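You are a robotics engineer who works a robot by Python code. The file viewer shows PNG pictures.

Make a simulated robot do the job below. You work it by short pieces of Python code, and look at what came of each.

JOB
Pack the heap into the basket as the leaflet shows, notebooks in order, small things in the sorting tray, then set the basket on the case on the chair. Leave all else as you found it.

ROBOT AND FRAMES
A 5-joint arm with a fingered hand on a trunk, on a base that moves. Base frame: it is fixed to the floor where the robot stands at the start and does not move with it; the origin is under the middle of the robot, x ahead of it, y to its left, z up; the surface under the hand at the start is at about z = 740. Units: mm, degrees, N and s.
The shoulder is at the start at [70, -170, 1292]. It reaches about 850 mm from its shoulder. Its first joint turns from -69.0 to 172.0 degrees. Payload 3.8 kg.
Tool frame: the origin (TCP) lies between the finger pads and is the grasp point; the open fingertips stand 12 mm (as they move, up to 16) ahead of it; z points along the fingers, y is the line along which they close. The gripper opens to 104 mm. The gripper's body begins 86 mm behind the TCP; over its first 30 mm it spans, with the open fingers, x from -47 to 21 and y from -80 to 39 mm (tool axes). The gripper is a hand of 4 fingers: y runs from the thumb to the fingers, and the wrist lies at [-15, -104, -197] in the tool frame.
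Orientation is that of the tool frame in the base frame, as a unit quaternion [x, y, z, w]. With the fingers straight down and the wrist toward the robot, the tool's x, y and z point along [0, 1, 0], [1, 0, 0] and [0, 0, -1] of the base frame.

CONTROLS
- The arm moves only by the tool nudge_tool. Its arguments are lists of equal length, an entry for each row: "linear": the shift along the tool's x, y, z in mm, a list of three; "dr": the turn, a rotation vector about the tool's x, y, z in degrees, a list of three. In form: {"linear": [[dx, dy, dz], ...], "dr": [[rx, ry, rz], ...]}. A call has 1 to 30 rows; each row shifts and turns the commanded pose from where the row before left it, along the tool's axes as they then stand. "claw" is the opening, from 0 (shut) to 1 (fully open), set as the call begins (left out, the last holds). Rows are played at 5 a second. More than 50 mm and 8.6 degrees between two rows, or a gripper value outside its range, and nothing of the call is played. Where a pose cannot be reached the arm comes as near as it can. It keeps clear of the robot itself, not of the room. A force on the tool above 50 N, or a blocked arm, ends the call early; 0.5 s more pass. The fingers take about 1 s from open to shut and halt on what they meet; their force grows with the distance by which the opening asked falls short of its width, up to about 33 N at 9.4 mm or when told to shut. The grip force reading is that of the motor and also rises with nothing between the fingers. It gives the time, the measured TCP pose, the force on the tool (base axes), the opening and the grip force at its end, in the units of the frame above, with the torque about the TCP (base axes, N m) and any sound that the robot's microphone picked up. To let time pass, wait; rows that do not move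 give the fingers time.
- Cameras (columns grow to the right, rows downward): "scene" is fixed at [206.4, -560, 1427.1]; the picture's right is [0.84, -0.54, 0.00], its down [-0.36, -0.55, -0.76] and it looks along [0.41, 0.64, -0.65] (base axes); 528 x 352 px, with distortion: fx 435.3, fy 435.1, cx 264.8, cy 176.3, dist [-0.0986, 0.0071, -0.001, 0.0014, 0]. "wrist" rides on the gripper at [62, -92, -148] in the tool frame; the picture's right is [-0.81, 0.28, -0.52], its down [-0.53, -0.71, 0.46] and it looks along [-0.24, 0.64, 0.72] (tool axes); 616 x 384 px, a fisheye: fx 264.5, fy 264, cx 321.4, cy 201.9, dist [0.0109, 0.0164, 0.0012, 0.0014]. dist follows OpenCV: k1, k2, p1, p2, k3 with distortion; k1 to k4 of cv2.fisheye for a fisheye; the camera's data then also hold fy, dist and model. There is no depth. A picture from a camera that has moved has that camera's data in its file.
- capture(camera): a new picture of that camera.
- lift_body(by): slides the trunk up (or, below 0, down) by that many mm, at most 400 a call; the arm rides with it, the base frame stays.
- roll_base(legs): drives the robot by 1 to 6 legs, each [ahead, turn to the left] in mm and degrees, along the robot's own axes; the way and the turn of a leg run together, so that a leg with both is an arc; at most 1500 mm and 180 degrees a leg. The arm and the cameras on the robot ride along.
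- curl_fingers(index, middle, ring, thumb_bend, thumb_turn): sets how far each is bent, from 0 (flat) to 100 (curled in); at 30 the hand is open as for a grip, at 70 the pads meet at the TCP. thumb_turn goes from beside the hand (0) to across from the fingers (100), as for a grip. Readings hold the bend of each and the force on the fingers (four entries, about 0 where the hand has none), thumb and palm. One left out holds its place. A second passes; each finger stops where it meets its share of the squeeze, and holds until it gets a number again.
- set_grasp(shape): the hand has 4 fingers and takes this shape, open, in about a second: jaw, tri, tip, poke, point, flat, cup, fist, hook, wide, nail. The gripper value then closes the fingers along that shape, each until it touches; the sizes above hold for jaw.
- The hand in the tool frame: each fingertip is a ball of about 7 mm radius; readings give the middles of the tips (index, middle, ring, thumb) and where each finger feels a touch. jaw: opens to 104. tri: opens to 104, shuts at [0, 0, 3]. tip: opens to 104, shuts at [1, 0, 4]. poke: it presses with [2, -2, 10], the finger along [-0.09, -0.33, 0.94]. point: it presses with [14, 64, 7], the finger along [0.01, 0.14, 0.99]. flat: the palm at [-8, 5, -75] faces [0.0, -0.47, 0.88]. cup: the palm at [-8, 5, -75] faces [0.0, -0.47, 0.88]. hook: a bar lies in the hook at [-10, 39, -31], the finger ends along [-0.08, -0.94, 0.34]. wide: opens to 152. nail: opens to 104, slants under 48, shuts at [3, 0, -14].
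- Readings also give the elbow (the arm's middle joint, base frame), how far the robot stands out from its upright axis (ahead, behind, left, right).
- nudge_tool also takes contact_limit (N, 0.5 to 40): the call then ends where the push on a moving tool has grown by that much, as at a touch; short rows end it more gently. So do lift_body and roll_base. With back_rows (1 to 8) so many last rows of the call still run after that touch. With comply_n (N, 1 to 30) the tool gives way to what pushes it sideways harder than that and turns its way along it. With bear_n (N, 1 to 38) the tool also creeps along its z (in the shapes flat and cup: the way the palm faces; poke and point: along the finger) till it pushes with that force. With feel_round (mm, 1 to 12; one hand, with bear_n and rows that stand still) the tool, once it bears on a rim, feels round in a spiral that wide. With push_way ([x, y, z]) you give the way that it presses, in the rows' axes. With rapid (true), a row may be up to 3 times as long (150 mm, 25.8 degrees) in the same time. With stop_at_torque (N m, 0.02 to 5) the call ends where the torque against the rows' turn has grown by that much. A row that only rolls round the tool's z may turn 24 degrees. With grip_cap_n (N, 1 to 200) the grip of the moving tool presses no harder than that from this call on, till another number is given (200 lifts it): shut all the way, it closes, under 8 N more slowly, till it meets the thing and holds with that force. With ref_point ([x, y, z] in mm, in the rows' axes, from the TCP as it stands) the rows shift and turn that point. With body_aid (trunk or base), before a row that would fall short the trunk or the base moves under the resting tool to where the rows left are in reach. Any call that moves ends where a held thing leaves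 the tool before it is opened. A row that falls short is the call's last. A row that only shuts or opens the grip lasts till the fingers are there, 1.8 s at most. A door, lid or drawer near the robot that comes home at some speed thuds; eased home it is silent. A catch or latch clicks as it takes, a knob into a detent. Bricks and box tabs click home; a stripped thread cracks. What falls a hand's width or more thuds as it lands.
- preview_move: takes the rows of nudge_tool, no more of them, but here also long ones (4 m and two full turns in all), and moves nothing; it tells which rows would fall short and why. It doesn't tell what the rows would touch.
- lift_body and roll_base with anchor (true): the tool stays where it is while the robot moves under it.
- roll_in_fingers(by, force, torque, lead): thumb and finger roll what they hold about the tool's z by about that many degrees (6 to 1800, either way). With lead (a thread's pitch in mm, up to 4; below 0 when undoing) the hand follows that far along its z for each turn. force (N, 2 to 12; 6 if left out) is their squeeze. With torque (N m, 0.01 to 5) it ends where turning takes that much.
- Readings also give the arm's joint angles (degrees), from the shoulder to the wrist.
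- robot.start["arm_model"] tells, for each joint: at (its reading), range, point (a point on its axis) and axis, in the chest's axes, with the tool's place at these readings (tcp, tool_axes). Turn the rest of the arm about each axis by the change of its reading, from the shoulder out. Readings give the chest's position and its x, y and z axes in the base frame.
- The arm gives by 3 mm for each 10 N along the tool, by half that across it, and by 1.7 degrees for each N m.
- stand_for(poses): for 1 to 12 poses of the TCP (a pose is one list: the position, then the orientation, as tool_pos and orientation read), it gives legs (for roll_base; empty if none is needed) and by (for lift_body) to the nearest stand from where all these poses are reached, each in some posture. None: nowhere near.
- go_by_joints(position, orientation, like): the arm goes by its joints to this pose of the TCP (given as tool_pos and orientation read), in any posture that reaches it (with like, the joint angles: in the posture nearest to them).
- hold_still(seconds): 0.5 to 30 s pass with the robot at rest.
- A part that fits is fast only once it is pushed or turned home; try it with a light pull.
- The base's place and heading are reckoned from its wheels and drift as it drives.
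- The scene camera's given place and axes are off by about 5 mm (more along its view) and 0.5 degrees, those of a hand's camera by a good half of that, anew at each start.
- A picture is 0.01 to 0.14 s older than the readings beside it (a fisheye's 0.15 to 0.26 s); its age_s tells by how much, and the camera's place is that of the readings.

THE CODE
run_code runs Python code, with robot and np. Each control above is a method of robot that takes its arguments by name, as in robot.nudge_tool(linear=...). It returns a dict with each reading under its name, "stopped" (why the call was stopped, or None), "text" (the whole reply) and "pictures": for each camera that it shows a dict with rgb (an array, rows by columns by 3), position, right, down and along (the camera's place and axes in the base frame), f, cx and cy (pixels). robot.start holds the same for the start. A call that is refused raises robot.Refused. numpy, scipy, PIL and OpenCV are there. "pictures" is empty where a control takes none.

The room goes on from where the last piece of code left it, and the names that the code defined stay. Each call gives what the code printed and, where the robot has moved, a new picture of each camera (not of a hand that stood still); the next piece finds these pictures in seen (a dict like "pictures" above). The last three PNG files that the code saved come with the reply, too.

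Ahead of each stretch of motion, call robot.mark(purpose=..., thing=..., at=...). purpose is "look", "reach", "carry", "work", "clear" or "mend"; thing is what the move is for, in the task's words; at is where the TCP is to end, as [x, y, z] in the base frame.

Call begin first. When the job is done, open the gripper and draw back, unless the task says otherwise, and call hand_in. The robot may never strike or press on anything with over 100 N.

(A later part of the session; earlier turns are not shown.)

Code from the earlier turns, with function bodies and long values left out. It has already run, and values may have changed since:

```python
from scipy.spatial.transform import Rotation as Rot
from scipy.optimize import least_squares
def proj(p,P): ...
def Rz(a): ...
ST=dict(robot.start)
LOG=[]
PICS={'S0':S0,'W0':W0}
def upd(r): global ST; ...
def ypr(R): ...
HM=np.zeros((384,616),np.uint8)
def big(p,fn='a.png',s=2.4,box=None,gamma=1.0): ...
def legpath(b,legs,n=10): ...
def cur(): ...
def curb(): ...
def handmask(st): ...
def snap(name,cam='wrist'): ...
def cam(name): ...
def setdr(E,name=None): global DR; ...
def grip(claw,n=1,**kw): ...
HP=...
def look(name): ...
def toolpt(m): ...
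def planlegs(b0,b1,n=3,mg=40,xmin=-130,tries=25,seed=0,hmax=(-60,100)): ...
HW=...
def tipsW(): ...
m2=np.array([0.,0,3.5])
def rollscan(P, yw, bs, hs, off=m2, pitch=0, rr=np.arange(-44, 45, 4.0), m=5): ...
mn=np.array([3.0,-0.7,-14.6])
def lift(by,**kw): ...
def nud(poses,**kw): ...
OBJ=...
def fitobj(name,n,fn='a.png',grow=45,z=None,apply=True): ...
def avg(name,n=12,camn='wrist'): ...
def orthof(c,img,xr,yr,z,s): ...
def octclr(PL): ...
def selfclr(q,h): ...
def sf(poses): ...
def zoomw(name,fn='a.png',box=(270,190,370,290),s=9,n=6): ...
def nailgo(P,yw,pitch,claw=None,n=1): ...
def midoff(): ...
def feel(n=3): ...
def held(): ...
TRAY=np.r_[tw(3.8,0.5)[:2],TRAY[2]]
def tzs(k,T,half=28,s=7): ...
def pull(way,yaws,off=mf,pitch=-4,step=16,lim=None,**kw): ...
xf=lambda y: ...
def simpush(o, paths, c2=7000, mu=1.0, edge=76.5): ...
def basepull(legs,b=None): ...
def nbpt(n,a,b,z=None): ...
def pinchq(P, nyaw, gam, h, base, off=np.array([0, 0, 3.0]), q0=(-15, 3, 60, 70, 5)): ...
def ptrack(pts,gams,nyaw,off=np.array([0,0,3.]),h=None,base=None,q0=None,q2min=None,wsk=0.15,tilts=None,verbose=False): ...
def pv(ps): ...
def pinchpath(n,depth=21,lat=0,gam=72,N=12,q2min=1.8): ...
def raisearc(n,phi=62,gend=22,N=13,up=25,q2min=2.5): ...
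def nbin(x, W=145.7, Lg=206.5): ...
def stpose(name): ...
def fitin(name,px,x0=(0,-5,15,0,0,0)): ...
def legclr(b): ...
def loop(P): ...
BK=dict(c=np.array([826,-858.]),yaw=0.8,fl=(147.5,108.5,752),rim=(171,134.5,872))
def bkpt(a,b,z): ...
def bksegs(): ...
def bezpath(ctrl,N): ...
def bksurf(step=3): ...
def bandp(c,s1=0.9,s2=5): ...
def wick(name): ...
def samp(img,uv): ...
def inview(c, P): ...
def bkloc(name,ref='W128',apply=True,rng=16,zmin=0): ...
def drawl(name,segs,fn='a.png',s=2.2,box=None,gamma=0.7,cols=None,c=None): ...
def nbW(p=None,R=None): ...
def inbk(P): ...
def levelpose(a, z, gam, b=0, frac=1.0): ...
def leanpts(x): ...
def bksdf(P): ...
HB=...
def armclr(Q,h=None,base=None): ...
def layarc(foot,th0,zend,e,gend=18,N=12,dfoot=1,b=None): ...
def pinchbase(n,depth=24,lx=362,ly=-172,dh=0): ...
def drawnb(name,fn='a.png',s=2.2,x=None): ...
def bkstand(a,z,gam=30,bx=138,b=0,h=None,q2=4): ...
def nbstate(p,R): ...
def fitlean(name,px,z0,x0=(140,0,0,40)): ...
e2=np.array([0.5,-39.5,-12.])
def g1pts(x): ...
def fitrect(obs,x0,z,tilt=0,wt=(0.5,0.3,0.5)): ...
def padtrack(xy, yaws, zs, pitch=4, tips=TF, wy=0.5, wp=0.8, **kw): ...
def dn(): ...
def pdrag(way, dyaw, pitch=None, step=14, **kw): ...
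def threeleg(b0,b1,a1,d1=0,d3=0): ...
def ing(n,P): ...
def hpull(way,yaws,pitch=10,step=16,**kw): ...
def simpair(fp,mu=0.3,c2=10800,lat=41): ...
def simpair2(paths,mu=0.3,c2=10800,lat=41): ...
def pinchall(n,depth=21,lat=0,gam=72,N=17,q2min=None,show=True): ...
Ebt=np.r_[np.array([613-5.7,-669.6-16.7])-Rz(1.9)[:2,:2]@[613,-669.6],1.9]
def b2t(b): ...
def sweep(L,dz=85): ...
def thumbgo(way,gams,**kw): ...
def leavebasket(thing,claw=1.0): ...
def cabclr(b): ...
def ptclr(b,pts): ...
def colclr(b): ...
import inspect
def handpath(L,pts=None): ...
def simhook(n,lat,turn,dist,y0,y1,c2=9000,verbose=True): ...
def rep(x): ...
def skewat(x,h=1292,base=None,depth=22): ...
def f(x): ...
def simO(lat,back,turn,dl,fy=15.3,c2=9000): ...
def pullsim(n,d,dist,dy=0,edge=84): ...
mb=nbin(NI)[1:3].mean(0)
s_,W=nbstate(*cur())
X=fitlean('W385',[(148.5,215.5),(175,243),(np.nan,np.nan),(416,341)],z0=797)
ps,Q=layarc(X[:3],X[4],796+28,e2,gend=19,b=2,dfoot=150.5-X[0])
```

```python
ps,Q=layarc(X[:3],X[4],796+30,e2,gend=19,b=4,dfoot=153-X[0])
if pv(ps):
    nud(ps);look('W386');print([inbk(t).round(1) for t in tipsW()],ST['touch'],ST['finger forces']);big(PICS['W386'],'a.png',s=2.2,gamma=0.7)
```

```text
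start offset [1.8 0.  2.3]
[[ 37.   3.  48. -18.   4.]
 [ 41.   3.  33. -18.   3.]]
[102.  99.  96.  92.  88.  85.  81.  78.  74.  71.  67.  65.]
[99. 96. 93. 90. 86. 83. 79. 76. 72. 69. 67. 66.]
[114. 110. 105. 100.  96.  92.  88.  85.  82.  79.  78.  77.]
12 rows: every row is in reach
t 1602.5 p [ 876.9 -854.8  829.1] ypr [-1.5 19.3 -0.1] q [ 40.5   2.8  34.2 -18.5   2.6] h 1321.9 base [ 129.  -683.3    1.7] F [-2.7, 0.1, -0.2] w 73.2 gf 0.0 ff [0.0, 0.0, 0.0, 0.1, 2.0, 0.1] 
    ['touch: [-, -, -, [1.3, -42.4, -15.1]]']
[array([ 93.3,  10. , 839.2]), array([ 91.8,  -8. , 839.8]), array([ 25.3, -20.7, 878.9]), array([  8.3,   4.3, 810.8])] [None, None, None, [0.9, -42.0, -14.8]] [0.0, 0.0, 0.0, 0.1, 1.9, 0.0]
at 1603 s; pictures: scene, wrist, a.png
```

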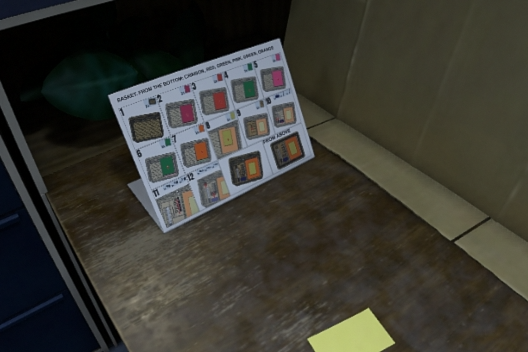

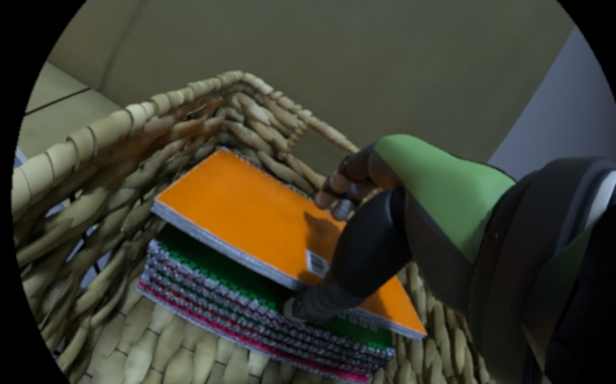

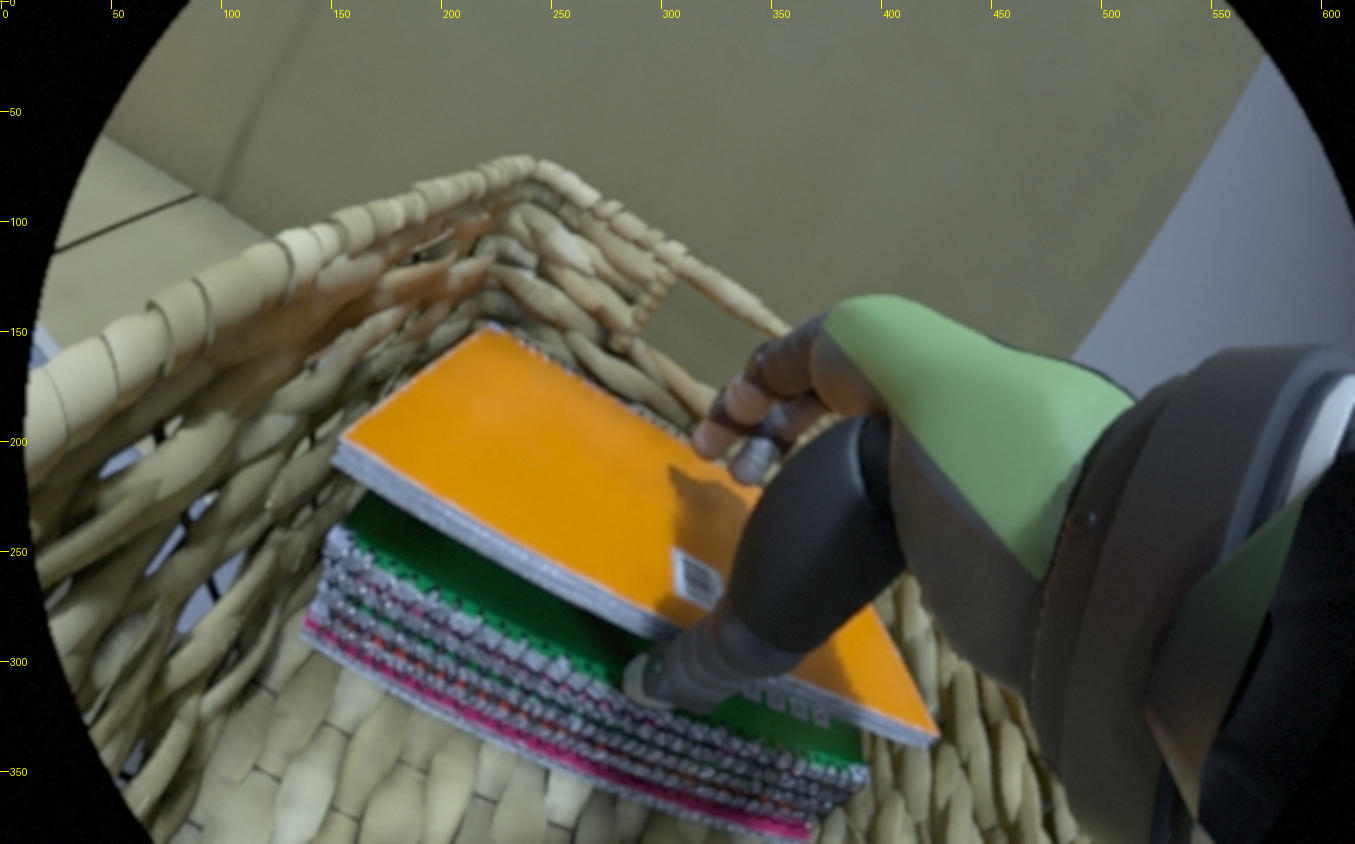

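```python
thumbgo([(-2,0,0),(-6,0,-1),(-10,0,-3),(-13,0,-6),(-16,0,-8),(-19,0,-9)],np.linspace(18.5,14.3,6));snap('W387');big(PICS['W387'],'a.png',s=2.2,gamma=0.7)
print(OBJ['card'],TRAY)
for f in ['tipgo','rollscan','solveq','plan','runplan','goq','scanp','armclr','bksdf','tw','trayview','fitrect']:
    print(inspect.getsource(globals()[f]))
```

```text
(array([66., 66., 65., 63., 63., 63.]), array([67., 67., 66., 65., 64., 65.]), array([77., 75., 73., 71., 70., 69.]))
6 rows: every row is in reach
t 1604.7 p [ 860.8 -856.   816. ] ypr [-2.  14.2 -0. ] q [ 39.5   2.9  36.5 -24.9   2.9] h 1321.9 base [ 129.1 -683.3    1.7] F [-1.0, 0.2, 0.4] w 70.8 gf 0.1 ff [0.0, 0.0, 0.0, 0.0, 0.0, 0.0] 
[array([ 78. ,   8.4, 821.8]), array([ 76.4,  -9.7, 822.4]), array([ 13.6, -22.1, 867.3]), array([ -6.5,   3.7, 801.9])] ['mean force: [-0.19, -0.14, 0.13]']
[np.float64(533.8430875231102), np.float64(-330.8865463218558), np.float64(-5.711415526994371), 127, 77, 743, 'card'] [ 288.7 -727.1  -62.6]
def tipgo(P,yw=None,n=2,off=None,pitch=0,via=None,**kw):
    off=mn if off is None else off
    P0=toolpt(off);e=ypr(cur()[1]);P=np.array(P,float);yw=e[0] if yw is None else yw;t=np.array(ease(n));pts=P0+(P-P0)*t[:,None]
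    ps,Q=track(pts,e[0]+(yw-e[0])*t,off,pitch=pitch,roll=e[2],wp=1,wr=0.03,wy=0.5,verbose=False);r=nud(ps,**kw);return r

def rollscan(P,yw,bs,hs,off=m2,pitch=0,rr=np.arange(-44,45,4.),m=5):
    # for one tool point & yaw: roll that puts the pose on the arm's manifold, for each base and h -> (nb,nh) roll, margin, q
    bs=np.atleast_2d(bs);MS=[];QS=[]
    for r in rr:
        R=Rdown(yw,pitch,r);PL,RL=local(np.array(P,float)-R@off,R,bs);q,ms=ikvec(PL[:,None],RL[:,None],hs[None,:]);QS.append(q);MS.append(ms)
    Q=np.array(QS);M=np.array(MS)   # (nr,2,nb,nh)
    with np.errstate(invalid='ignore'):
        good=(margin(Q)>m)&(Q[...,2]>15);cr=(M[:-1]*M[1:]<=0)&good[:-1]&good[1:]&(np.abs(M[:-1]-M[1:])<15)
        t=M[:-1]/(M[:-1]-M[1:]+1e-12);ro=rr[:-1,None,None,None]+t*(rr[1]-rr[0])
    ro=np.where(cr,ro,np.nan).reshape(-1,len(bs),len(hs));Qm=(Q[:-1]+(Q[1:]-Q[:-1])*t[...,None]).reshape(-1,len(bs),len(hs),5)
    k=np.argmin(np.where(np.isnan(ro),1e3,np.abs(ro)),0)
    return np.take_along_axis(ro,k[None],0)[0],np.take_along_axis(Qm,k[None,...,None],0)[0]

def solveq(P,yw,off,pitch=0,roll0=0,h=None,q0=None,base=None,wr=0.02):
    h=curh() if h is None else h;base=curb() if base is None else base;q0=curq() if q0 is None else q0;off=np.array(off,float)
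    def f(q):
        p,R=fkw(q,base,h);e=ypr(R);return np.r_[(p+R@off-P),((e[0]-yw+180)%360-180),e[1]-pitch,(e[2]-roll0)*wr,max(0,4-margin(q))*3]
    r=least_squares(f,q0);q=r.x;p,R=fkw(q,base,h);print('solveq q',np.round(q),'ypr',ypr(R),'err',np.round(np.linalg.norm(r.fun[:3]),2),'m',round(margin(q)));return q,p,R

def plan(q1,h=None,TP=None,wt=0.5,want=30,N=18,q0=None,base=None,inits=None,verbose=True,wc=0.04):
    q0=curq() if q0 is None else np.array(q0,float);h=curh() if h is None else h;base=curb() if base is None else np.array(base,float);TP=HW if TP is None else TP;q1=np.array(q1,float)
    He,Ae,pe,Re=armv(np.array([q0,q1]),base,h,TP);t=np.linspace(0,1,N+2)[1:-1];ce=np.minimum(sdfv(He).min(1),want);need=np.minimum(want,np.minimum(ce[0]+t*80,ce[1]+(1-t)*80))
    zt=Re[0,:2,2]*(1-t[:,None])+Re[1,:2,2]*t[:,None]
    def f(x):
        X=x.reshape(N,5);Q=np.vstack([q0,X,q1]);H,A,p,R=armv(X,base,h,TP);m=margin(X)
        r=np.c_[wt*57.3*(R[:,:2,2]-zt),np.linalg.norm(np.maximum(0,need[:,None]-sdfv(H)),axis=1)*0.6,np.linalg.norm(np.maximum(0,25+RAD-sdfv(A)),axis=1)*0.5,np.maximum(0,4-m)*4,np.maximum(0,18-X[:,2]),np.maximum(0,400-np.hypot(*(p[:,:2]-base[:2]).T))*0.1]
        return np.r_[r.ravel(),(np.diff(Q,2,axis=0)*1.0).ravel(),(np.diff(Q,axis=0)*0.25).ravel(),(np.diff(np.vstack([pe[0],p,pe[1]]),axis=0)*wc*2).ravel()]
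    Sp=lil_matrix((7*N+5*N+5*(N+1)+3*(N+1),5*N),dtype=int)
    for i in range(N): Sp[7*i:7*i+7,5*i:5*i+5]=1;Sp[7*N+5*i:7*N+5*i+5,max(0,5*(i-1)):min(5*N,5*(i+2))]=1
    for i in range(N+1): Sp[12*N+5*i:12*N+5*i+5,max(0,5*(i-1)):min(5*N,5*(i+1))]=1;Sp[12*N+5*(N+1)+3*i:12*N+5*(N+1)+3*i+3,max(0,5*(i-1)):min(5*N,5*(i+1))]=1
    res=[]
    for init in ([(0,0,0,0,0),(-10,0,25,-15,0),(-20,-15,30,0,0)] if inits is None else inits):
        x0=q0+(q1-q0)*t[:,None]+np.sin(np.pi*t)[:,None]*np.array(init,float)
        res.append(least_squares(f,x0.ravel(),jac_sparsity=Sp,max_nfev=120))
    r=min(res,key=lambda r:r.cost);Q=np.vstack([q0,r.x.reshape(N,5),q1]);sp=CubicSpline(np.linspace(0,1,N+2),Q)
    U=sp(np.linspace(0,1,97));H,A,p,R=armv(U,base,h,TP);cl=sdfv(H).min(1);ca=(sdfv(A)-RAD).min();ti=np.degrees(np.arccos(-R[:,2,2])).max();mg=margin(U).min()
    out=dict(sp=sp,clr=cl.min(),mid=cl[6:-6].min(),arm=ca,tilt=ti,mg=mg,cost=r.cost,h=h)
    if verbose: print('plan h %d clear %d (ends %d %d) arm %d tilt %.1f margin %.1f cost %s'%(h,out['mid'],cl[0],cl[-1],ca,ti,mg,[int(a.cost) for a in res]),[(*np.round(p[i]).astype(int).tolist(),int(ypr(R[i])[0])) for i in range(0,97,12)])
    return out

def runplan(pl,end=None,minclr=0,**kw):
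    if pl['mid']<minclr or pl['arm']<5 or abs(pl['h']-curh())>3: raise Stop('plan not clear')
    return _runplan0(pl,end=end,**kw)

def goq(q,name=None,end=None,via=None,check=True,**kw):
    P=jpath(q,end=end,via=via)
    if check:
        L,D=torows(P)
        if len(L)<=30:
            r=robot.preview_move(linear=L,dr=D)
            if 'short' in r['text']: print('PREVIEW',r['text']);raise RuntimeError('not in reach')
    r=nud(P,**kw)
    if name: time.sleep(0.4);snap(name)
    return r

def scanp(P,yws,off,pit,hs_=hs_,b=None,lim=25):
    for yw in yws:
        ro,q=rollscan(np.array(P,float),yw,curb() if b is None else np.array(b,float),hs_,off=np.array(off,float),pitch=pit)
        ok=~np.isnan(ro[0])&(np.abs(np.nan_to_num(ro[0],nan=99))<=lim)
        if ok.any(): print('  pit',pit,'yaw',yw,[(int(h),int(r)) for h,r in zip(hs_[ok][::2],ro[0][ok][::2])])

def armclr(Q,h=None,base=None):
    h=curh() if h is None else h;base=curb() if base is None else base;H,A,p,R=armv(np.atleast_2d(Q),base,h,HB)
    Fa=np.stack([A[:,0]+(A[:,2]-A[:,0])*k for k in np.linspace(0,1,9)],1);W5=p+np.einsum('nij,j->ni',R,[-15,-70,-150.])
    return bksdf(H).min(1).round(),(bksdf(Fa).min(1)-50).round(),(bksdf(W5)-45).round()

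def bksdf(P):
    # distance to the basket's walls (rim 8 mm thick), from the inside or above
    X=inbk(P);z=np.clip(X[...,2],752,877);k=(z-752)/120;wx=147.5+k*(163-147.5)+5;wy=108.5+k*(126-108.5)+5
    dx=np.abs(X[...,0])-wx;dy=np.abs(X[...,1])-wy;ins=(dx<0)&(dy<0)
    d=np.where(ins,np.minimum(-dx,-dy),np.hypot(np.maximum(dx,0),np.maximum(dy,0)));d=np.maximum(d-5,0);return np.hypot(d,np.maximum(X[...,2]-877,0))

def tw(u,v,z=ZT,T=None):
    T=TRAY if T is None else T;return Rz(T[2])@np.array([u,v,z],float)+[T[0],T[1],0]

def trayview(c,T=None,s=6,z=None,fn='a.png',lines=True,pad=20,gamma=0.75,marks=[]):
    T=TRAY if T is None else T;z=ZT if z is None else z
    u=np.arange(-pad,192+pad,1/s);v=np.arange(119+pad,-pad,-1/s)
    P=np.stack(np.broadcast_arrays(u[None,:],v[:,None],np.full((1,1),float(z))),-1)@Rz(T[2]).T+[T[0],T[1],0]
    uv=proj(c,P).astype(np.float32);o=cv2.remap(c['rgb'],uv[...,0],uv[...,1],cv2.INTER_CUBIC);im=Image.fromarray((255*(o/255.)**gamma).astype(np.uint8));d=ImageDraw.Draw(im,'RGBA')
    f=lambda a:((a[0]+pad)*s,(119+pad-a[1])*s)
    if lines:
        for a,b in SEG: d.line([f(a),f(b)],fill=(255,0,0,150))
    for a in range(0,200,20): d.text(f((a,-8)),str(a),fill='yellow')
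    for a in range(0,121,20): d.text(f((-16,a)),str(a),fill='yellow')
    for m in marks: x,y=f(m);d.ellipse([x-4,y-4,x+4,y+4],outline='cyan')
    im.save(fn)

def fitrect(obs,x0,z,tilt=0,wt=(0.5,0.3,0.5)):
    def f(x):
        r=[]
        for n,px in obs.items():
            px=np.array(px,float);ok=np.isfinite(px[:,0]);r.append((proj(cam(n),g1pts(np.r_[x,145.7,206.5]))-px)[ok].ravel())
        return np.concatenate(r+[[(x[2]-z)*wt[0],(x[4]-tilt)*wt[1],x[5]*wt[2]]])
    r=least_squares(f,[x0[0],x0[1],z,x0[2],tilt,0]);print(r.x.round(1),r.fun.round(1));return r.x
at 1605 s; pictures: scene, wrist, a.png
```

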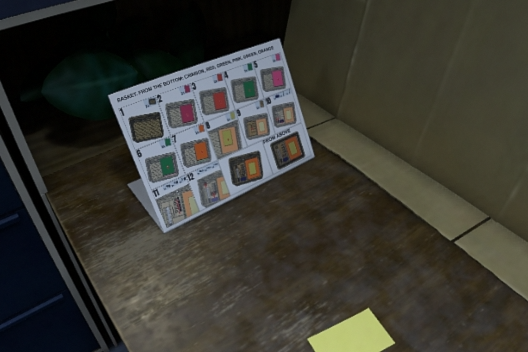

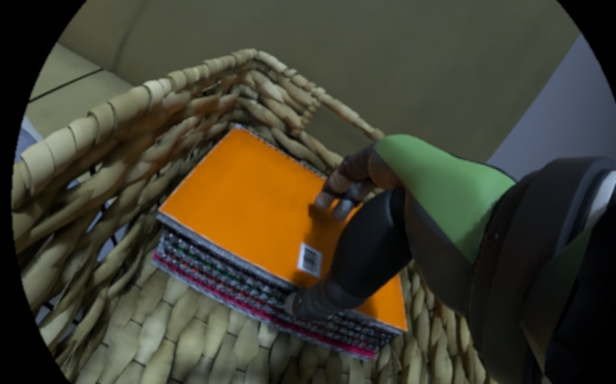

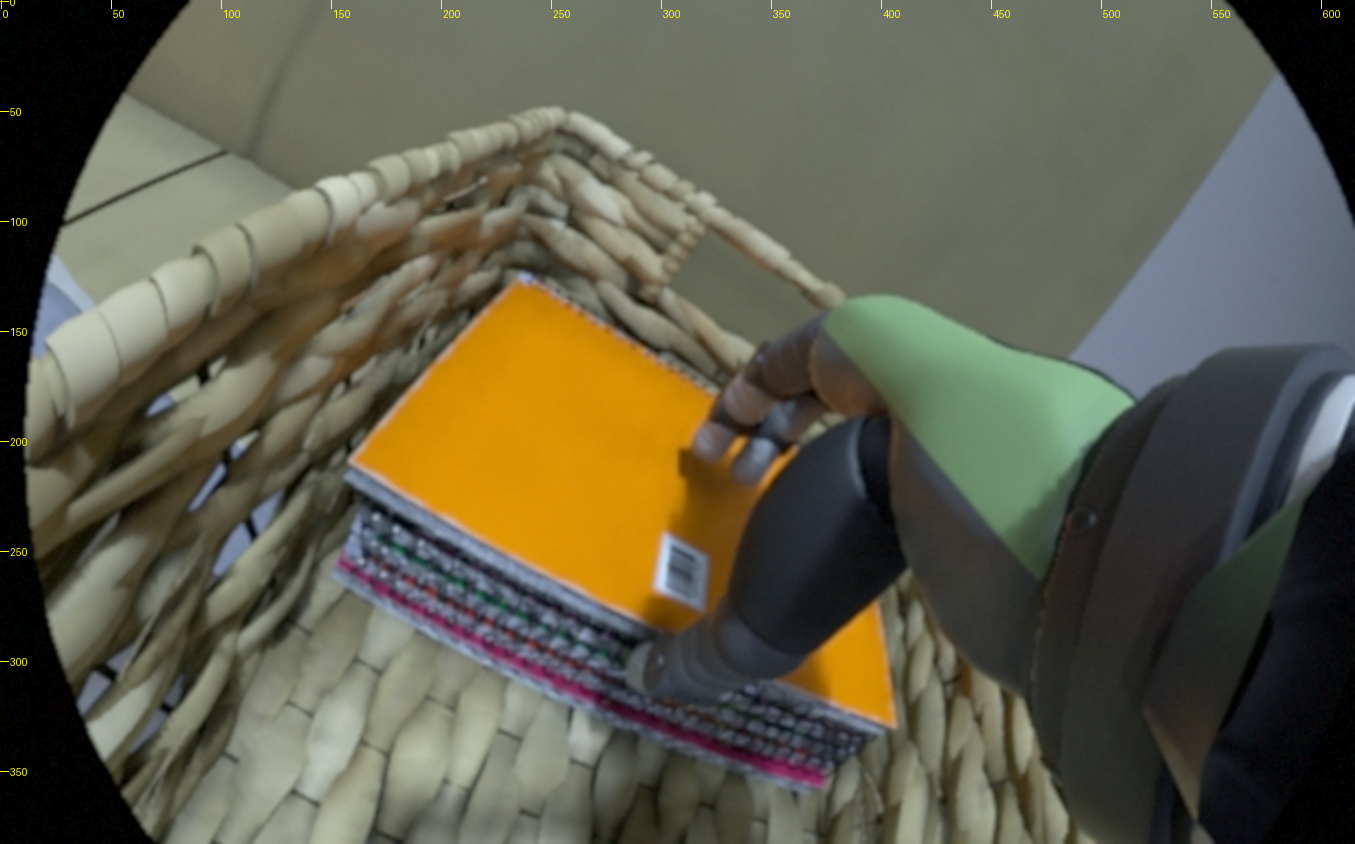

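```python
c=cam('W387');px=np.array([(158.5,209),(237,123),(406.5,329.5)])
def f(x):
    P=np.array([np.r_[x[:2],0]+Rz(x[2])@[a,b,0]+[0,0,x[3]] for a,b in ((-72.85,103.25),(72.85,103.25),(-72.85,-103.25))]);return (proj(c,P)-px).ravel()
r=least_squares(f,[904,-856,0.6,804]);print(r.x,r.fun.round(1),inbk(np.r_[r.x[:2],0]))
bt=b2t(curb());print(bt,mn,m2)
Pc=np.array([533.8,-330.9,741.5]);hs=np.arange(1000,1401,25.)
for d in (-20,-50,-80):
  for turn in (50,60,70,80):
    B=legpath(bt,[[d,turn]]);b=B[-1];ro,q=rollscan(Pc,84.3,b,hs,off=np.array([1,0,12.5]),pitch=0);ok=~np.isnan(ro[0])
    print(d,turn,b.round(),'clr',round(min(colclr(x) for x in B)),[(int(h),int(r),int(qq[1]),int(qq[2])) for h,r,qq in zip(hs[ok],ro[0][ok],q[0][ok])][::2])
```

```text
[ 904.2 -851.6    1.5  804.9] [-0.2  1.4  1.8 -2.5 -1.4  0. ] [78.3  5.3  0. ]
[ 124.1 -716.     3.6] [  3.   -0.7 -14.6] [0.  0.  3.5]
-20 50 [ 107. -725.   54.] clr 13 [(1000, -13, -8, 112), (1050, -14, -8, 110), (1100, -14, -7, 106), (1150, -15, -7, 101), (1200, -16, -7, 95), (1250, -16, -6, 87), (1300, -17, -6, 76), (1350, -18, -5, 63), (1400, -18, -5, 45)]
-20 60 [ 108. -727.   64.] clr 9 [(1000, -21, 3, 121), (1050, -21, 3, 119), (1100, -21, 3, 114), (1150, -20, 3, 109), (1200, -20, 3, 102), (1250, -20, 3, 94), (1300, -19, 2, 84), (1350, -19, 2, 71), (1400, -19, 2, 55)]
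-20 70 [ 109. -728.   74.] clr 9 [(1000, 17, 126, 108), (1050, -2, 139, 117), (1100, -27, 17, 121), (1150, -25, 16, 115), (1200, -24, 15, 108), (1250, -22, 14, 99), (1300, -21, 13, 89), (1350, -20, 11, 77), (1400, -19, 10, 63)]
-20 80 [ 111. -729.   84.] clr 8 [(1000, -38, 34, 135), (1050, -36, 34, 131), (1100, 25, 102, 99), (1150, -29, 32, 120), (1200, -26, 29, 112), (1250, -24, 27, 104), (1300, -22, 24, 94), (1350, -20, 21, 82), (1400, -19, 19, 68)]
-50 50 [  82. -739.   54.] clr 15 [(1000, -16, -6, 107), (1050, -16, -6, 105), (1100, -17, -6, 101), (1150, -17, -6, 96), (1200, -18, -5, 89), (1250, -18, -5, 81), (1300, -19, -5, 70), (1350, -19, -4, 56), (1400, -20, -4, 33)]
-50 60 [  84. -742.   64.] clr 13 [(1000, -23, 5, 116), (1050, -23, 5, 113), (1100, -23, 5, 109), (1150, -22, 4, 104), (1200, -22, 4, 97), (1250, -21, 4, 88), (1300, -21, 3, 78), (1350, -21, 3, 65), (1400, -20, 3, 47)]
-50 70 [  87. -745.   74.] clr 15 [(1000, 10, 131, 106), (1050, -30, 18, 121), (1100, -28, 18, 116), (1150, -27, 17, 110), (1200, -25, 16, 103), (1250, -24, 15, 94), (1300, -22, 13, 84), (1350, -21, 12, 72), (1400, -21, 11, 55)]
-50 80 [  91. -748.   84.] clr 15 [(1000, -40, 35, 130), (1050, 34, 103, 90), (1100, 14, 109, 101), (1150, -31, 32, 115), (1200, -28, 29, 107), (1250, -25, 27, 99), (1300, -23, 24, 89), (1350, -22, 22, 77), (1400, -20, 19, 61)]
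-80 50 [  56. -753.   54.] clr 22 [(1000, -18, -4, 101), (1050, -18, -4, 99), (1100, -19, -4, 95), (1150, -19, -4, 90), (1200, -19, -4, 83), (1250, -20, -4, 74), (1300, -20, -3, 63), (1350, -21, -3, 47)]
-80 60 [  60. -758.   64.] clr 20 [(1000, -25, 6, 110), (1050, -25, 6, 108), (1100, -24, 6, 104), (1150, -24, 6, 98), (1200, -23, 5, 91), (1250, -23, 5, 82), (1300, -22, 4, 71), (1350, -22, 4, 57), (1400, -22, 4, 35)]
-80 70 [  65. -763.   74.] clr 17 [(1000, 4, 136, 102), (1050, -32, 19, 115), (1100, -30, 19, 110), (1150, -28, 18, 105), (1200, -27, 17, 97), (1250, -25, 15, 88), (1300, -24, 14, 78), (1350, -23, 13, 65), (1400, -22, 11, 47)]
-80 80 [  71. -767.   84.] clr 15 [(1000, 37, 106, 84), (1050, 25, 109, 90), (1100, 4, 117, 101), (1150, -32, 32, 110), (1200, -30, 29, 102), (1250, -27, 27, 93), (1300, -25, 24, 83), (1350, -23, 22, 71), (1400, -22, 19, 54)]
at 1605 s; pictures: none, as the robot has not moved
```

```python
OBJ['orange']=[904.2,-851.6,1.2,145.7,206.5,804.9,'orange']
Bs=np.array([(x,y,a) for x in range(-40,141,20) for y in range(-760,-199,40) for a in range(0,101,10)],float);cl=np.array([colclr(b) for b in Bs]);Bs=Bs[cl>30];print(len(Bs))
hs=np.arange(950,1401,50.);ro,q=rollscan(Pc,84.3,Bs,hs,off=np.array([1,0,12.5]),pitch=0)
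for lo,hi in ((-30,20),(20,60),(60,95),(95,150)):
    ok=(q[...,1]>=lo)&(q[...,1]<hi)&~np.isnan(ro)&(q[...,1]>=2);sc=np.where(ok,np.abs(ro-2),99);idx=np.dstack(np.unravel_index(np.argsort(sc.ravel())[:8],sc.shape))[0]
    print('q2 in',lo,hi)
    for i,j in idx: print('  ',Bs[i],hs[j],round(ro[i,j],1),q[i,j].round())
```

```text
1330
q2 in -30 20
   [ 100. -720.   70.] 1400.0 -20.6 [  8.   8.  61. -28. -19.]
   [ 100. -720.   70.] 1350.0 -21.3 [  4.   9.  76. -39. -19.]
   [  80. -760.   80.] 1400.0 -21.5 [  9.  17.  56. -26.  -8.]
   [ 100. -680.   70.] 1400.0 -21.7 [  1.  10.  69. -29. -18.]
   [  80. -720.   80.] 1400.0 -21.9 [  1.  18.  64. -27.  -6.]
   [ 100. -720.   70.] 1300.0 -22.1 [  2.  11.  88. -49. -18.]
   [  80. -720.   70.] 1400.0 -22.2 [  9.  10.  58. -26. -20.]
   [ 100. -680.   60.] 1350.0 -22.3 [  4.   2.  78. -39. -31.]
q2 in 20 60
   [   0. -400.  100.] 1400.0 2.2 [-44.  38.  34.  43.  51.]
   [  20. -480.  100.] 1400.0 2.3 [-45.  42.  52.  27.  55.]
   [  20. -320.   80.] 1350.0 1.7 [-56.  51.  68.  27.  48.]
   [   0. -440.  100.] 1400.0 1.6 [-44.  40.  42.  36.  53.]
   [ -40. -520.  100.] 1350.0 1.6 [-47.  51.  51.  28.  65.]
   [  20. -240.   80.] 1350.0 2.4 [-57.  47.  55.  42.  45.]
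   [  40. -320.   90.] 1400.0 1.5 [-50.  38.  49.  37.  43.]
   [ -40. -360.   90.] 1350.0 1.4 [-51.  49.  47.  40.  54.]
q2 in 60 95
   [   0. -320.   70.] 1300.0 1.9 [-59.  65.  79.  22.  55.]
   [  20. -560.   90.] 1300.0 2.2 [-52.  64.  84.   4.  70.]
   [ -20. -280.   70.] 1300.0 1.7 [-59.  64.  71.  30.  53.]
   [  40. -720.  100.] 1250.0 2.5 [-52.  77.  86.  -3.  91.]
   [ -40. -520.   90.] 1300.0 2.7 [-52.  64.  69.  19.  70.]
   [  60. -360.   60.] 1250.0 1.3 [-59.  78. 105.   1.  58.]
   [  60. -360.   70.] 1300.0 2.8 [-60.  64.  93.   9.  53.]
   [ -40. -400.   80.] 1300.0 2.8 [-56.  64.  70.  25.  62.]
q2 in 95 150
   [ 100. -680.   70.] 1050.0 2.0 [-45. 132. 120. -16. 122.]
   [   0. -760.   70.] 950.0 2.1 [-42. 140.  91.  15. 131.]
   [  40. -360.   30.] 950.0 2.1 [-29. 137. 121.  17. 100.]
   [ -40. -720.   80.] 1100.0 1.8 [-51. 113.  86.   8. 110.]
   [ -20. -440.   40.] 950.0 1.7 [-33. 136. 109.  20. 106.]
   [ -40. -320.   30.] 950.0 1.7 [-34. 133. 102.  32.  95.]
   [   0. -760.   90.] 1150.0 1.6 [-53. 103.  87.   1. 108.]
   [ -20. -520.   50.] 1000.0 1.5 [-39. 131. 108.  11. 107.]
at 1605 s; pictures: none, as the robot has not moved
```

```python
print(type(LOG),len(LOG),LOG[-1] if len(str(LOG[-1]))<900 else str(LOG[-1])[:900])
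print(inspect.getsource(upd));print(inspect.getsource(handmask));print(type(HM),type(HP),np.shape(HP),np.shape(HB),np.shape(HW))
print([k for k in ST.keys()])
```

```text
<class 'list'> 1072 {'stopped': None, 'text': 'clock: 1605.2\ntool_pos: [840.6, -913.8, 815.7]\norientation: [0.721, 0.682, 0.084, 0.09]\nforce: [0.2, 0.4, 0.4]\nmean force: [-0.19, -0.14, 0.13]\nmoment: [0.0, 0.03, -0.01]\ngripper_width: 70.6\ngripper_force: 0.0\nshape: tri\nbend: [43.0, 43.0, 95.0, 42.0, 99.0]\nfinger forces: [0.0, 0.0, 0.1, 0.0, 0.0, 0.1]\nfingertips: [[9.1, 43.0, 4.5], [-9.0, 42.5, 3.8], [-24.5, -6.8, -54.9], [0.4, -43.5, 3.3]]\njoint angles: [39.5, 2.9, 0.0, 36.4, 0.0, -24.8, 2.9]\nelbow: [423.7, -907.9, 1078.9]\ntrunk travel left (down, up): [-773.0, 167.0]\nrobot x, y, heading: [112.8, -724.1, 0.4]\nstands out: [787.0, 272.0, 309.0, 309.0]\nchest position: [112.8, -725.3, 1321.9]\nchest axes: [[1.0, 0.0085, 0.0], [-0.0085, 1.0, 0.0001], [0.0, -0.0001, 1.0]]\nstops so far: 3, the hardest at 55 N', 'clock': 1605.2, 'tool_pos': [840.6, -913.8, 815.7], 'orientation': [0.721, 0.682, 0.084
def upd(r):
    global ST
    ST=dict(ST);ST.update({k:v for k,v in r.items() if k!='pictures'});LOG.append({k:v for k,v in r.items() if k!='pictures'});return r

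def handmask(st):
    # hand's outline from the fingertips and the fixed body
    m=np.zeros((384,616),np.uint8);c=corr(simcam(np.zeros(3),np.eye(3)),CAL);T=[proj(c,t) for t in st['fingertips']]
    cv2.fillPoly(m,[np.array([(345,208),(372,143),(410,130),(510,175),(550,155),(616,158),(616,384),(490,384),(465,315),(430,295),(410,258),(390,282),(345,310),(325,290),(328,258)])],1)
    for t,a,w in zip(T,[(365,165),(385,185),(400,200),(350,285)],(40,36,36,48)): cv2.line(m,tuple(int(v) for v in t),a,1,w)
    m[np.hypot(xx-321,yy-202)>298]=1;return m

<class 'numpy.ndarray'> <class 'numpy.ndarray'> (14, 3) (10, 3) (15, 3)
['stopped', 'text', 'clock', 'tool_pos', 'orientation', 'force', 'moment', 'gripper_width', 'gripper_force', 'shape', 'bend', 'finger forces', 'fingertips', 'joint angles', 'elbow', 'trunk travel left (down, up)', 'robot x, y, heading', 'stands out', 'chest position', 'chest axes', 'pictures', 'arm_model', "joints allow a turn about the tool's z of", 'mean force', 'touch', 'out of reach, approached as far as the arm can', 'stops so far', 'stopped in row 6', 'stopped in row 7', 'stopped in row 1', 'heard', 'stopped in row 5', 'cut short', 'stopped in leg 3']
at 1605 s; pictures: none, as the robot has not moved
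```

```python
for r in LOG:
    if 'touch' not in r or 'fingertips' not in r: continue
    R=Rot.from_quat(r['orientation']).as_matrix();p=np.array(r['tool_pos'])
    if R[2,2]>-0.9: continue
    out=[]
    for k in (0,3):
        t=r['touch'][k];f=np.array(r['fingertips'][k]);z=(p+R@f)[2]
        if t is not None and z<760 and z>735:
            d=np.array(t)-f
            if (R@d)[2]<-3 and abs(f[1])>14: out.append(('I' if k==0 else 'T',f.round().tolist(),d.round().tolist(),round(z,1),r['finger forces'][0 if k==0 else 4]))
    if out: print(r['clock'],r['shape'],r['gripper_width'],ypr(R)[1:].round(),out)
print(sorted({(r['shape'],round(r['gripper_width']/8)*8,tuple(np.round(np.array(r['fingertips'][0])[1:]/2)*2),tuple(np.round(np.array(r['fingertips'][3])[1:]/2)*2)) for r in LOG if 'fingertips' in r and r['shape'] in ('nail','tip') and r['gripper_width']>34 and 'touch' not in r}))
```

```text
loat64(754.9), 1.0)]
561.6 point 95.8 [  5. -12.] [('I', [14.0, 61.0, 0.0], [-0.0, 3.0, 6.0], np.float64(754.9), 0.7)]
562.2 point 0.0 [  5. -12.] [('I', [14.0, 61.0, 1.0], [1.0, 2.0, 5.0], np.float64(754.4), 0.9)]
659.0 point 0.0 [5. 3.] [('I', [14.0, 64.0, 0.0], [-0.0, -1.0, 5.0], np.float64(757.9), 2.6)]
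664.4 point 95.9 [ 5. 17.] [('I', [14.0, 62.0, 0.0], [-2.0, 0.0, 6.0], np.float64(754.7), 0.6)]
664.9 point 95.9 [ 5. 17.] [('I', [14.0, 63.0, 1.0], [-2.0, -1.0, 5.0], np.float64(753.8), 0.5)]
676.3 nail 17.7 [-14.  -0.] [('I', [3.0, 16.0, -14.0], [-3.0, 18.0, -0.0], np.float64(748.1), 1.3)]
676.8 nail 18.3 [-14.  -0.] [('I', [3.0, 17.0, -14.0], [-2.0, 18.0, 0.0], np.float64(748.0), 1.1)]
704.2 point 0.2 [  5. -10.] [('I', [15.0, 63.0, 0.0], [0.0, -2.0, 6.0], np.float64(755.9), 1.3)]
704.7 point 0.2 [  5. -10.] [('I', [15.0, 63.0, 0.0], [0.0, -1.0, 5.0], np.float64(756.0), 1.3)]
710.2 point 95.7 [5. 8.] [('I', [15.0, 63.0, 0.0], [-1.0, -1.0, 6.0], np.float64(758.0), 0.7)]
710.7 point 0.0 [5. 8.] [('I', [15.0, 63.0, 0.0], [-1.0, -2.0, 6.0], np.float64(758.0), 0.7)]
717.6 point 0.0 [  5. -10.] [('I', [15.0, 63.0, 0.0], [1.0, -2.0, 6.0], np.float64(756.4), 0.9)]
718.1 point 95.9 [  5. -10.] [('I', [15.0, 63.0, 0.0], [1.0, -1.0, 5.0], np.float64(756.5), 1.0)]
720.1 point 95.9 [5. 4.] [('I', [13.0, 63.0, -0.0], [-1.0, -1.0, 6.0], np.float64(757.2), 0.9)]
720.6 point 0.0 [5. 4.] [('I', [14.0, 64.0, -0.0], [1.0, -1.0, 6.0], np.float64(757.2), 0.9)]
739.0 point 0.0 [ 6. -3.] [('I', [14.0, 64.0, -1.0], [-0.0, -2.0, 7.0], np.float64(757.7), 1.4)]
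740.3 point 0.0 [ 6. -4.] [('I', [15.0, 62.0, -0.0], [-1.0, -0.0, 6.0], np.float64(757.8), 1.4)]
740.8 point 0.0 [ 6. -4.] [('I', [15.0, 62.0, -0.0], [-1.0, -1.0, 7.0], np.float64(757.7), 1.4)]
741.7 point 0.0 [ 6. -5.] [('I', [14.0, 63.0, 0.0], [-0.0, -1.0, 5.0], np.float64(758.7), 0.5)]
776.3 tip 97.4 [ -8. -18.] [('I', [1.0, 56.0, 3.0], [2.0, 1.0, 6.0], np.float64(745.7), 0.5)]
783.7 tip 96.2 [ 1. -1.] [('T', [0.0, -57.0, 1.0], [2.0, -0.0, 3.0], np.float64(747.7), 1.1)]
806.6 tip 56.5 [-2.  5.] [('I', [-0.0, 35.0, 4.0], [4.0, 4.0, 6.0], np.float64(749.5), 3.7)]
807.1 tip 56.5 [-2.  6.] [('I', [-0.0, 35.0, 4.0], [4.0, 3.0, 7.0], np.float64(749.5), 3.9)]
811.1 tip 57.3 [-0. 25.] [('I', [-0.0, 35.0, 4.0], [-5.0, 1.0, 6.0], np.float64(748.4), 2.5), ('T', [2.0, -37.0, 3.0], [-4.0, -3.0, 8.0], np.float64(751.1), 1.6)]
811.6 tip 53.6 [-0. 25.] [('I', [-1.0, 34.0, 4.0], [-4.0, 2.0, 7.0], np.float64(747.9), 2.6)]
822.6 point 0.0 [5. 3.] [('I', [14.0, 63.0, -0.0], [-1.0, -1.0, 6.0], np.float64(746.7), 0.9)]
827.8 point 0.0 [ 5. -6.] [('I', [14.0, 63.0, 1.0], [0.0, -1.0, 4.0], np.float64(744.9), 2.4)]
828.3 point 96.0 [ 5. -6.] [('I', [14.0, 63.0, 1.0], [1.0, -1.0, 4.0], np.float64(744.5), 2.1)]
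833.2 point 0.1 [4. 6.] [('I', [14.0, 64.0, -1.0], [-1.0, -1.0, 6.0], np.float64(747.5), 1.2)]
836.3 point 0.1 [5. 5.] [('I', [14.0, 62.0, 0.0], [1.0, 0.0, 6.0], np.float64(746.7), 1.6)]
836.9 point 96.2 [5. 5.] [('I', [14.0, 62.0, 0.0], [-0.0, -0.0, 5.0], np.float64(747.0), 1.3)]
843.6 point 0.0 [ 5. -4.] [('I', [14.0, 64.0, -0.0], [2.0, -1.0, 6.0], np.float64(747.4), 2.7)]
844.1 point 0.0 [ 5. -4.] [('I', [14.0, 63.0, -1.0], [1.0, -1.0, 5.0], np.float64(747.0), 1.9)]
848.9 point 96.0 [  5. -12.] [('I', [13.0, 63.0, 0.0], [2.0, 0.0, 5.0], np.float64(745.8), 3.8)]
947.1 tip 90.8 [12.  1.] [('I', [0.0, 58.0, 1.0], [-0.0, -1.0, 7.0], np.float64(747.1), 0.7)]
951.5 tip 90.1 [12.  1.] [('I', [-0.0, 58.0, 2.0], [0.0, -2.0, 5.0], np.float64(746.0), 2.5)]
952.0 tip 89.8 [12.  1.] [('I', [0.0, 57.0, 2.0], [-0.0, -1.0, 6.0], np.float64(746.3), 3.0)]
953.6 tip 90.0 [12.  1.] [('I', [-0.0, 46.0, 5.0], [-0.0, -0.0, 7.0], np.float64(748.3), 0.3)]
1084.3 tip 11.1 [ 0. -9.] [('T', [0.0, -14.0, 2.0], [0.0, -3.0, 10.0], np.float64(759.7), 2.4)]
1119.8 wide 151.7 [-4.  3.] [('I', [7.0, 80.0, -14.0], [-0.0, -3.0, 5.0], np.float64(751.7), 0.4)]
1245.4 flat 0.0 [ 4. -9.] [('I', [11.0, 97.0, -25.0], [1.0, -0.0, 7.0], np.float64(750.3), 0.6)]
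1245.9 flat 0.0 [ 4. -9.] [('I', [12.0, 96.0, -25.0], [0.0, -1.0, 7.0], np.float64(751.2), 0.4)]
1268.4 fingers 42.6 [ 0. -4.] [('I', [8.0, 65.0, 0.0], [1.0, 0.0, 5.0], np.float64(759.3), 4.6)]
1269.7 fingers 39.6 [ 2. -1.] [('I', [10.0, 81.0, -8.0], [0.0, -1.0, 3.0], np.float64(756.1), 8.5)]
1271.0 fingers 38.3 [ 2. -1.] [('I', [12.0, 85.0, -12.0], [0.0, -2.0, 6.0], np.float64(759.5), 0.4)]
1271.5 fingers 38.1 [ 2. -1.] [('I', [12.0, 84.0, -12.0], [-1.0, -1.0, 7.0], np.float64(759.7), 0.6)]
1305.5 fingers 47.2 [10. -1.] [('I', [6.0, 52.0, 5.0], [0.0, -2.0, 5.0], np.float64(744.3), 1.3)]
1558.0 tri 95.0 [-8. -4.] [('I', [9.0, 58.0, 2.0], [1.0, -5.0, 4.0], np.float64(750.0), 0.5)]
1558.6 tri 94.4 [-8. -4.] [('I', [9.0, 58.0, 2.0], [-0.0, -5.0, 4.0], np.float64(750.4), 0.4)]
[('nail', 32, (np.float64(22.0), np.float64(-14.0)), (np.float64(-22.0), np.float64(-16.0))), ('nail', 32, (np.float64(24.0), np.float64(-14.0)), (np.float64(-26.0), np.float64(-14.0))), ('nail', 40, (np.float64(28.0), np.float64(-14.0)), (np.float64(-30.0), np.float64(-14.0))), ('nail', 40, (np.float64(28.0), np.float64(-14.0)), (np.float64(-24.0), np.float64(-16.0))), ('nail', 48, (np.float64(28.0), np.float64(-14.0)), (np.float64(-30.0), np.float64(-14.0))), ('nail', 88, (np.float64(56.0), np.float64(2.0)), (np.float64(-54.0), np.float64(4.0))), ('nail', 88, (np.float64(58.0), np.float64(2.0)), (np.float64(-56.0), np.float64(4.0))), ('nail', 96, (np.float64(56.0), np.float64(2.0)), (np.float64(-58.0), np.float64(2.0))), ('nail', 96, (np.float64(56.0), np.float64(4.0)), (np.float64(-60.0), np.float64(2.0))), ('nail', 96, (np.float64(56.0), np.float64(4.0)), (np.float64(-56.0), np.float64(2.0))), ('nail', 96, (np.float64(58.0), np.float64(2.0)), (np.float64(-60.0), np.float64(2.0))), ('nail', 96, (np.float64(58.0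), np.float64(2.0)), (np.float64(-56.0), np.float64(2.0))), ('nail', 96, (np.float64(58.0), np.float64(2.0)), (np.float64(-56.0), np.float64(4.0))), ('tip', 32, (np.float64(24.0), np.float64(4.0)), (np.float64(-22.0), np.float64(2.0))), ('tip', 40, (np.float64(20.0), np.float64(4.0)), (np.float64(-22.0), np.float64(2.0))), ('tip', 40, (np.float64(28.0), np.float64(4.0)), (np.float64(-30.0), np.float64(2.0))), ('tip', 40, (np.float64(28.0), np.float64(4.0)), (np.float64(-28.0), np.float64(2.0))), ('tip', 48, (np.float64(34.0), np.float64(4.0)), (np.float64(-34.0), np.float64(4.0))), ('tip', 56, (np.float64(34.0), np.float64(4.0)), (np.float64(-36.0), np.float64(4.0))), ('tip', 56, (np.float64(34.0), np.float64(4.0)), (np.float64(-34.0), np.float64(2.0))), ('tip', 56, (np.float64(36.0), np.float64(4.0)), (np.float64(-36.0), np.float64(4.0))), ('tip', 88, (np.float64(54.0), np.float64(4.0)), (np.float64(-56.0), np.float64(2.0))), ('tip', 88, (np.float64(56.0), np.float64(2.0)), (np.float64(-58.0), np.float64(0.0))), ('tip', 96, (np.float64(54.0), np.float64(4.0)), (np.float64(-58.0), np.float64(0.0))), ('tip', 96, (np.float64(56.0), np.float64(2.0)), (np.float64(-60.0), np.float64(2.0))), ('tip', 96, (np.float64(56.0), np.float64(2.0)), (np.float64(-58.0), np.float64(0.0))), ('tip', 96, (np.float64(56.0), np.float64(2.0)), (np.float64(-56.0), np.float64(2.0))), ('tip', 96, (np.float64(56.0), np.float64(4.0)), (np.float64(-58.0), np.float64(0.0))), ('tip', 96, (np.float64(56.0), np.float64(4.0)), (np.float64(-58.0), np.float64(2.0))), ('tip', 96, (np.float64(58.0), np.float64(2.0)), (np.float64(-60.0), np.float64(2.0))), ('tip', 96, (np.float64(58.0), np.float64(2.0)), (np.float64(-58.0), np.float64(0.0))), ('tip', 96, (np.float64(58.0), np.float64(2.0)), (np.float64(-54.0),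 np.float64(4.0))), ('tip', 96, (np.float64(58.0), np.float64(4.0)), (np.float64(-56.0), np.float64(2.0))), ('tip', 96, (np.float64(60.0), np.float64(2.0)), (np.float64(-56.0), np.float64(4.0))), ('tip', 96, (np.float64(60.0), np.float64(2.0)), (np.float64(-52.0), np.float64(4.0))), ('tip', 104, (np.float64(58.0), np.float64(2.0)), (np.float64(-60.0), np.float64(2.0)))]
at 1605 s; pictures: none, as the robot has not moved
```

```python
Bs=np.array([(x,y,a) for x in range(40,161,10) for y in range(-780,-599,15) for a in range(40,81,4)],float);cl=np.array([colclr(b) for b in Bs]);Bs=Bs[cl>35];cl=cl[cl>35];print(len(Bs))
hs=np.array([1150,1250,1320,1380.]);ro,q=rollscan(Pc,82,Bs,hs,off=np.array([1,0,12.5]),pitch=0)
for j,h in enumerate(hs):
    ok=(q[:,j,1]>=2)&(q[:,j,1]<40)&~np.isnan(ro[:,j])&(q[:,j,2]>35);sc=np.where(ok,np.abs(ro[:,j]),99)
    for i in np.argsort(sc)[:5]: print(h,Bs[i],round(cl[i]),round(ro[i,j],1),q[i,j].round())
```

```text
921
1150.0 [ 120. -660.   60.] 37 -20.5 [  3.   2. 120. -82. -28.]
1150.0 [ 110. -705.   64.] 41 -20.5 [  8.   5. 114. -80. -24.]
1150.0 [ 110. -675.   60.] 48 -20.6 [  6.   2. 116. -81. -28.]
1150.0 [ 100. -690.   60.] 43 -20.7 [  9.   2. 113. -80. -28.]
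1150.0 [  90. -705.   60.] 36 -20.8 [ 12.   2. 109. -79. -29.]
1250.0 [ 110. -705.   64.] 41 -19.5 [  4.   5.  98. -61. -23.]
1250.0 [ 110. -720.   68.] 35 -19.9 [  4.   8.  98. -61. -18.]
1250.0 [ 120. -660.   60.] 37 -20.0 [ -1.   2. 104. -61. -28.]
1250.0 [ 110. -675.   60.] 48 -20.1 [  1.   2. 101. -61. -28.]
1250.0 [ 100. -690.   60.] 43 -20.2 [  4.   2.  97. -61. -28.]
1320.0 [ 110. -720.   68.] 35 -18.9 [  4.   7.  83. -47. -18.]
1320.0 [ 110. -705.   64.] 41 -18.9 [  4.   4.  84. -47. -23.]
1320.0 [ 110. -690.   64.] 41 -19.6 [  2.   5.  86. -47. -23.]
1320.0 [ 100. -720.   68.] 45 -19.7 [  5.   8.  82. -47. -18.]
1320.0 [ 100. -705.   64.] 40 -19.8 [  5.   5.  83. -47. -23.]
1380.0 [ 110. -720.   68.] 35 -18.2 [  7.   7.  67. -34. -19.]
1380.0 [ 110. -705.   64.] 41 -18.5 [  7.   4.  68. -34. -23.]
1380.0 [ 100. -735.   72.] 39 -18.8 [  8.  10.  66. -34. -14.]
1380.0 [ 100. -720.   68.] 45 -19.0 [  8.   7.  66. -34. -19.]
1380.0 [ 110. -690.   64.] 41 -19.1 [  4.   4.  71. -35. -23.]
at 1605 s; pictures: none, as the robot has not moved
```

```python
leavebasket('orange notebook',claw=0.72);look('W388');fitobj('W388','orange',grow=15,apply=False);setdr(Ebt)
for n in (2,3):
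    try: L=planlegs(curb(),[100,-700,64],n=n,mg=36,hmax=(-30,75),xmin=-100)
    except Exception as e: print(n,e)
    if n==2: L2=L
handpath(L2)
```

```text
(array([ 74.,  90., 105., 110., 109., 105., 103., 104., 111., 116.]), array([ 78., 103., 133., 158., 176., 189., 200., 208., 215., 218.]), array([ 77.,  96., 120., 142., 156., 161., 163., 163., 165., 167.]))
10 rows: every row is in reach
t 1607.5 p [ 653.1 -851.6  927.6] ypr [-4.3  3.2  0.2] q [  8.3   4.3 114.3 -82.7   6.9] h 1321.9 base [ 128.9 -683.3    1.7] F [0.5, -0.5, -0.6] w 73.9 gf 0.0 ff [0.0, 0.1, 0.1, 0.0, 0.0, 0.0] 
orange [ 905.5 -852.7   -0.9] moved [ 1.3 -1.1 -2.1] n 115 inl 0.46
legs [[-52.9, -1.6], [36.0, 62.0]] cost 1.43 via [[71.0, -719.0, 2.0], [100.0, -700.0, 64.0]] col 36
legs [[-61.7, 6.0], [17.7, 11.5], [28.0, 42.9]] cost 1.34 via [[63.0, -723.0, 10.0], [80.0, -718.0, 21.0], [100.0, -700.0, 64.0]] col 35
[ 124. -716.    4.] clr 55 cab 754 [[699.0, -860.0, 926.0], [557.0, -802.0, 1071.0]]
[ 107. -717.    3.] clr 68 cab 753 [[680.0, -866.0, 926.0], [539.0, -807.0, 1071.0]]
[  89. -718.    3.] clr 81 cab 752 [[661.0, -872.0, 926.0], [520.0, -812.0, 1071.0]]
[  71. -719.    2.] clr 93 cab 751 [[642.0, -878.0, 926.0], [502.0, -816.0, 1071.0]]
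[  83. -716.   23.] clr 36 cab 745 [[673.0, -664.0, 926.0], [520.0, -656.0, 1071.0]]
[  93. -710.   43.] clr 48 cab 771 [[627.0, -453.0, 926.0], [481.0, -499.0, 1071.0]]
[ 100. -700.   64.] clr 45 cab 754 [[509.0, -272.0, 926.0], [388.0, -366.0, 1071.0]]
at 1608 s; pictures: scene, wrist, a.png
```

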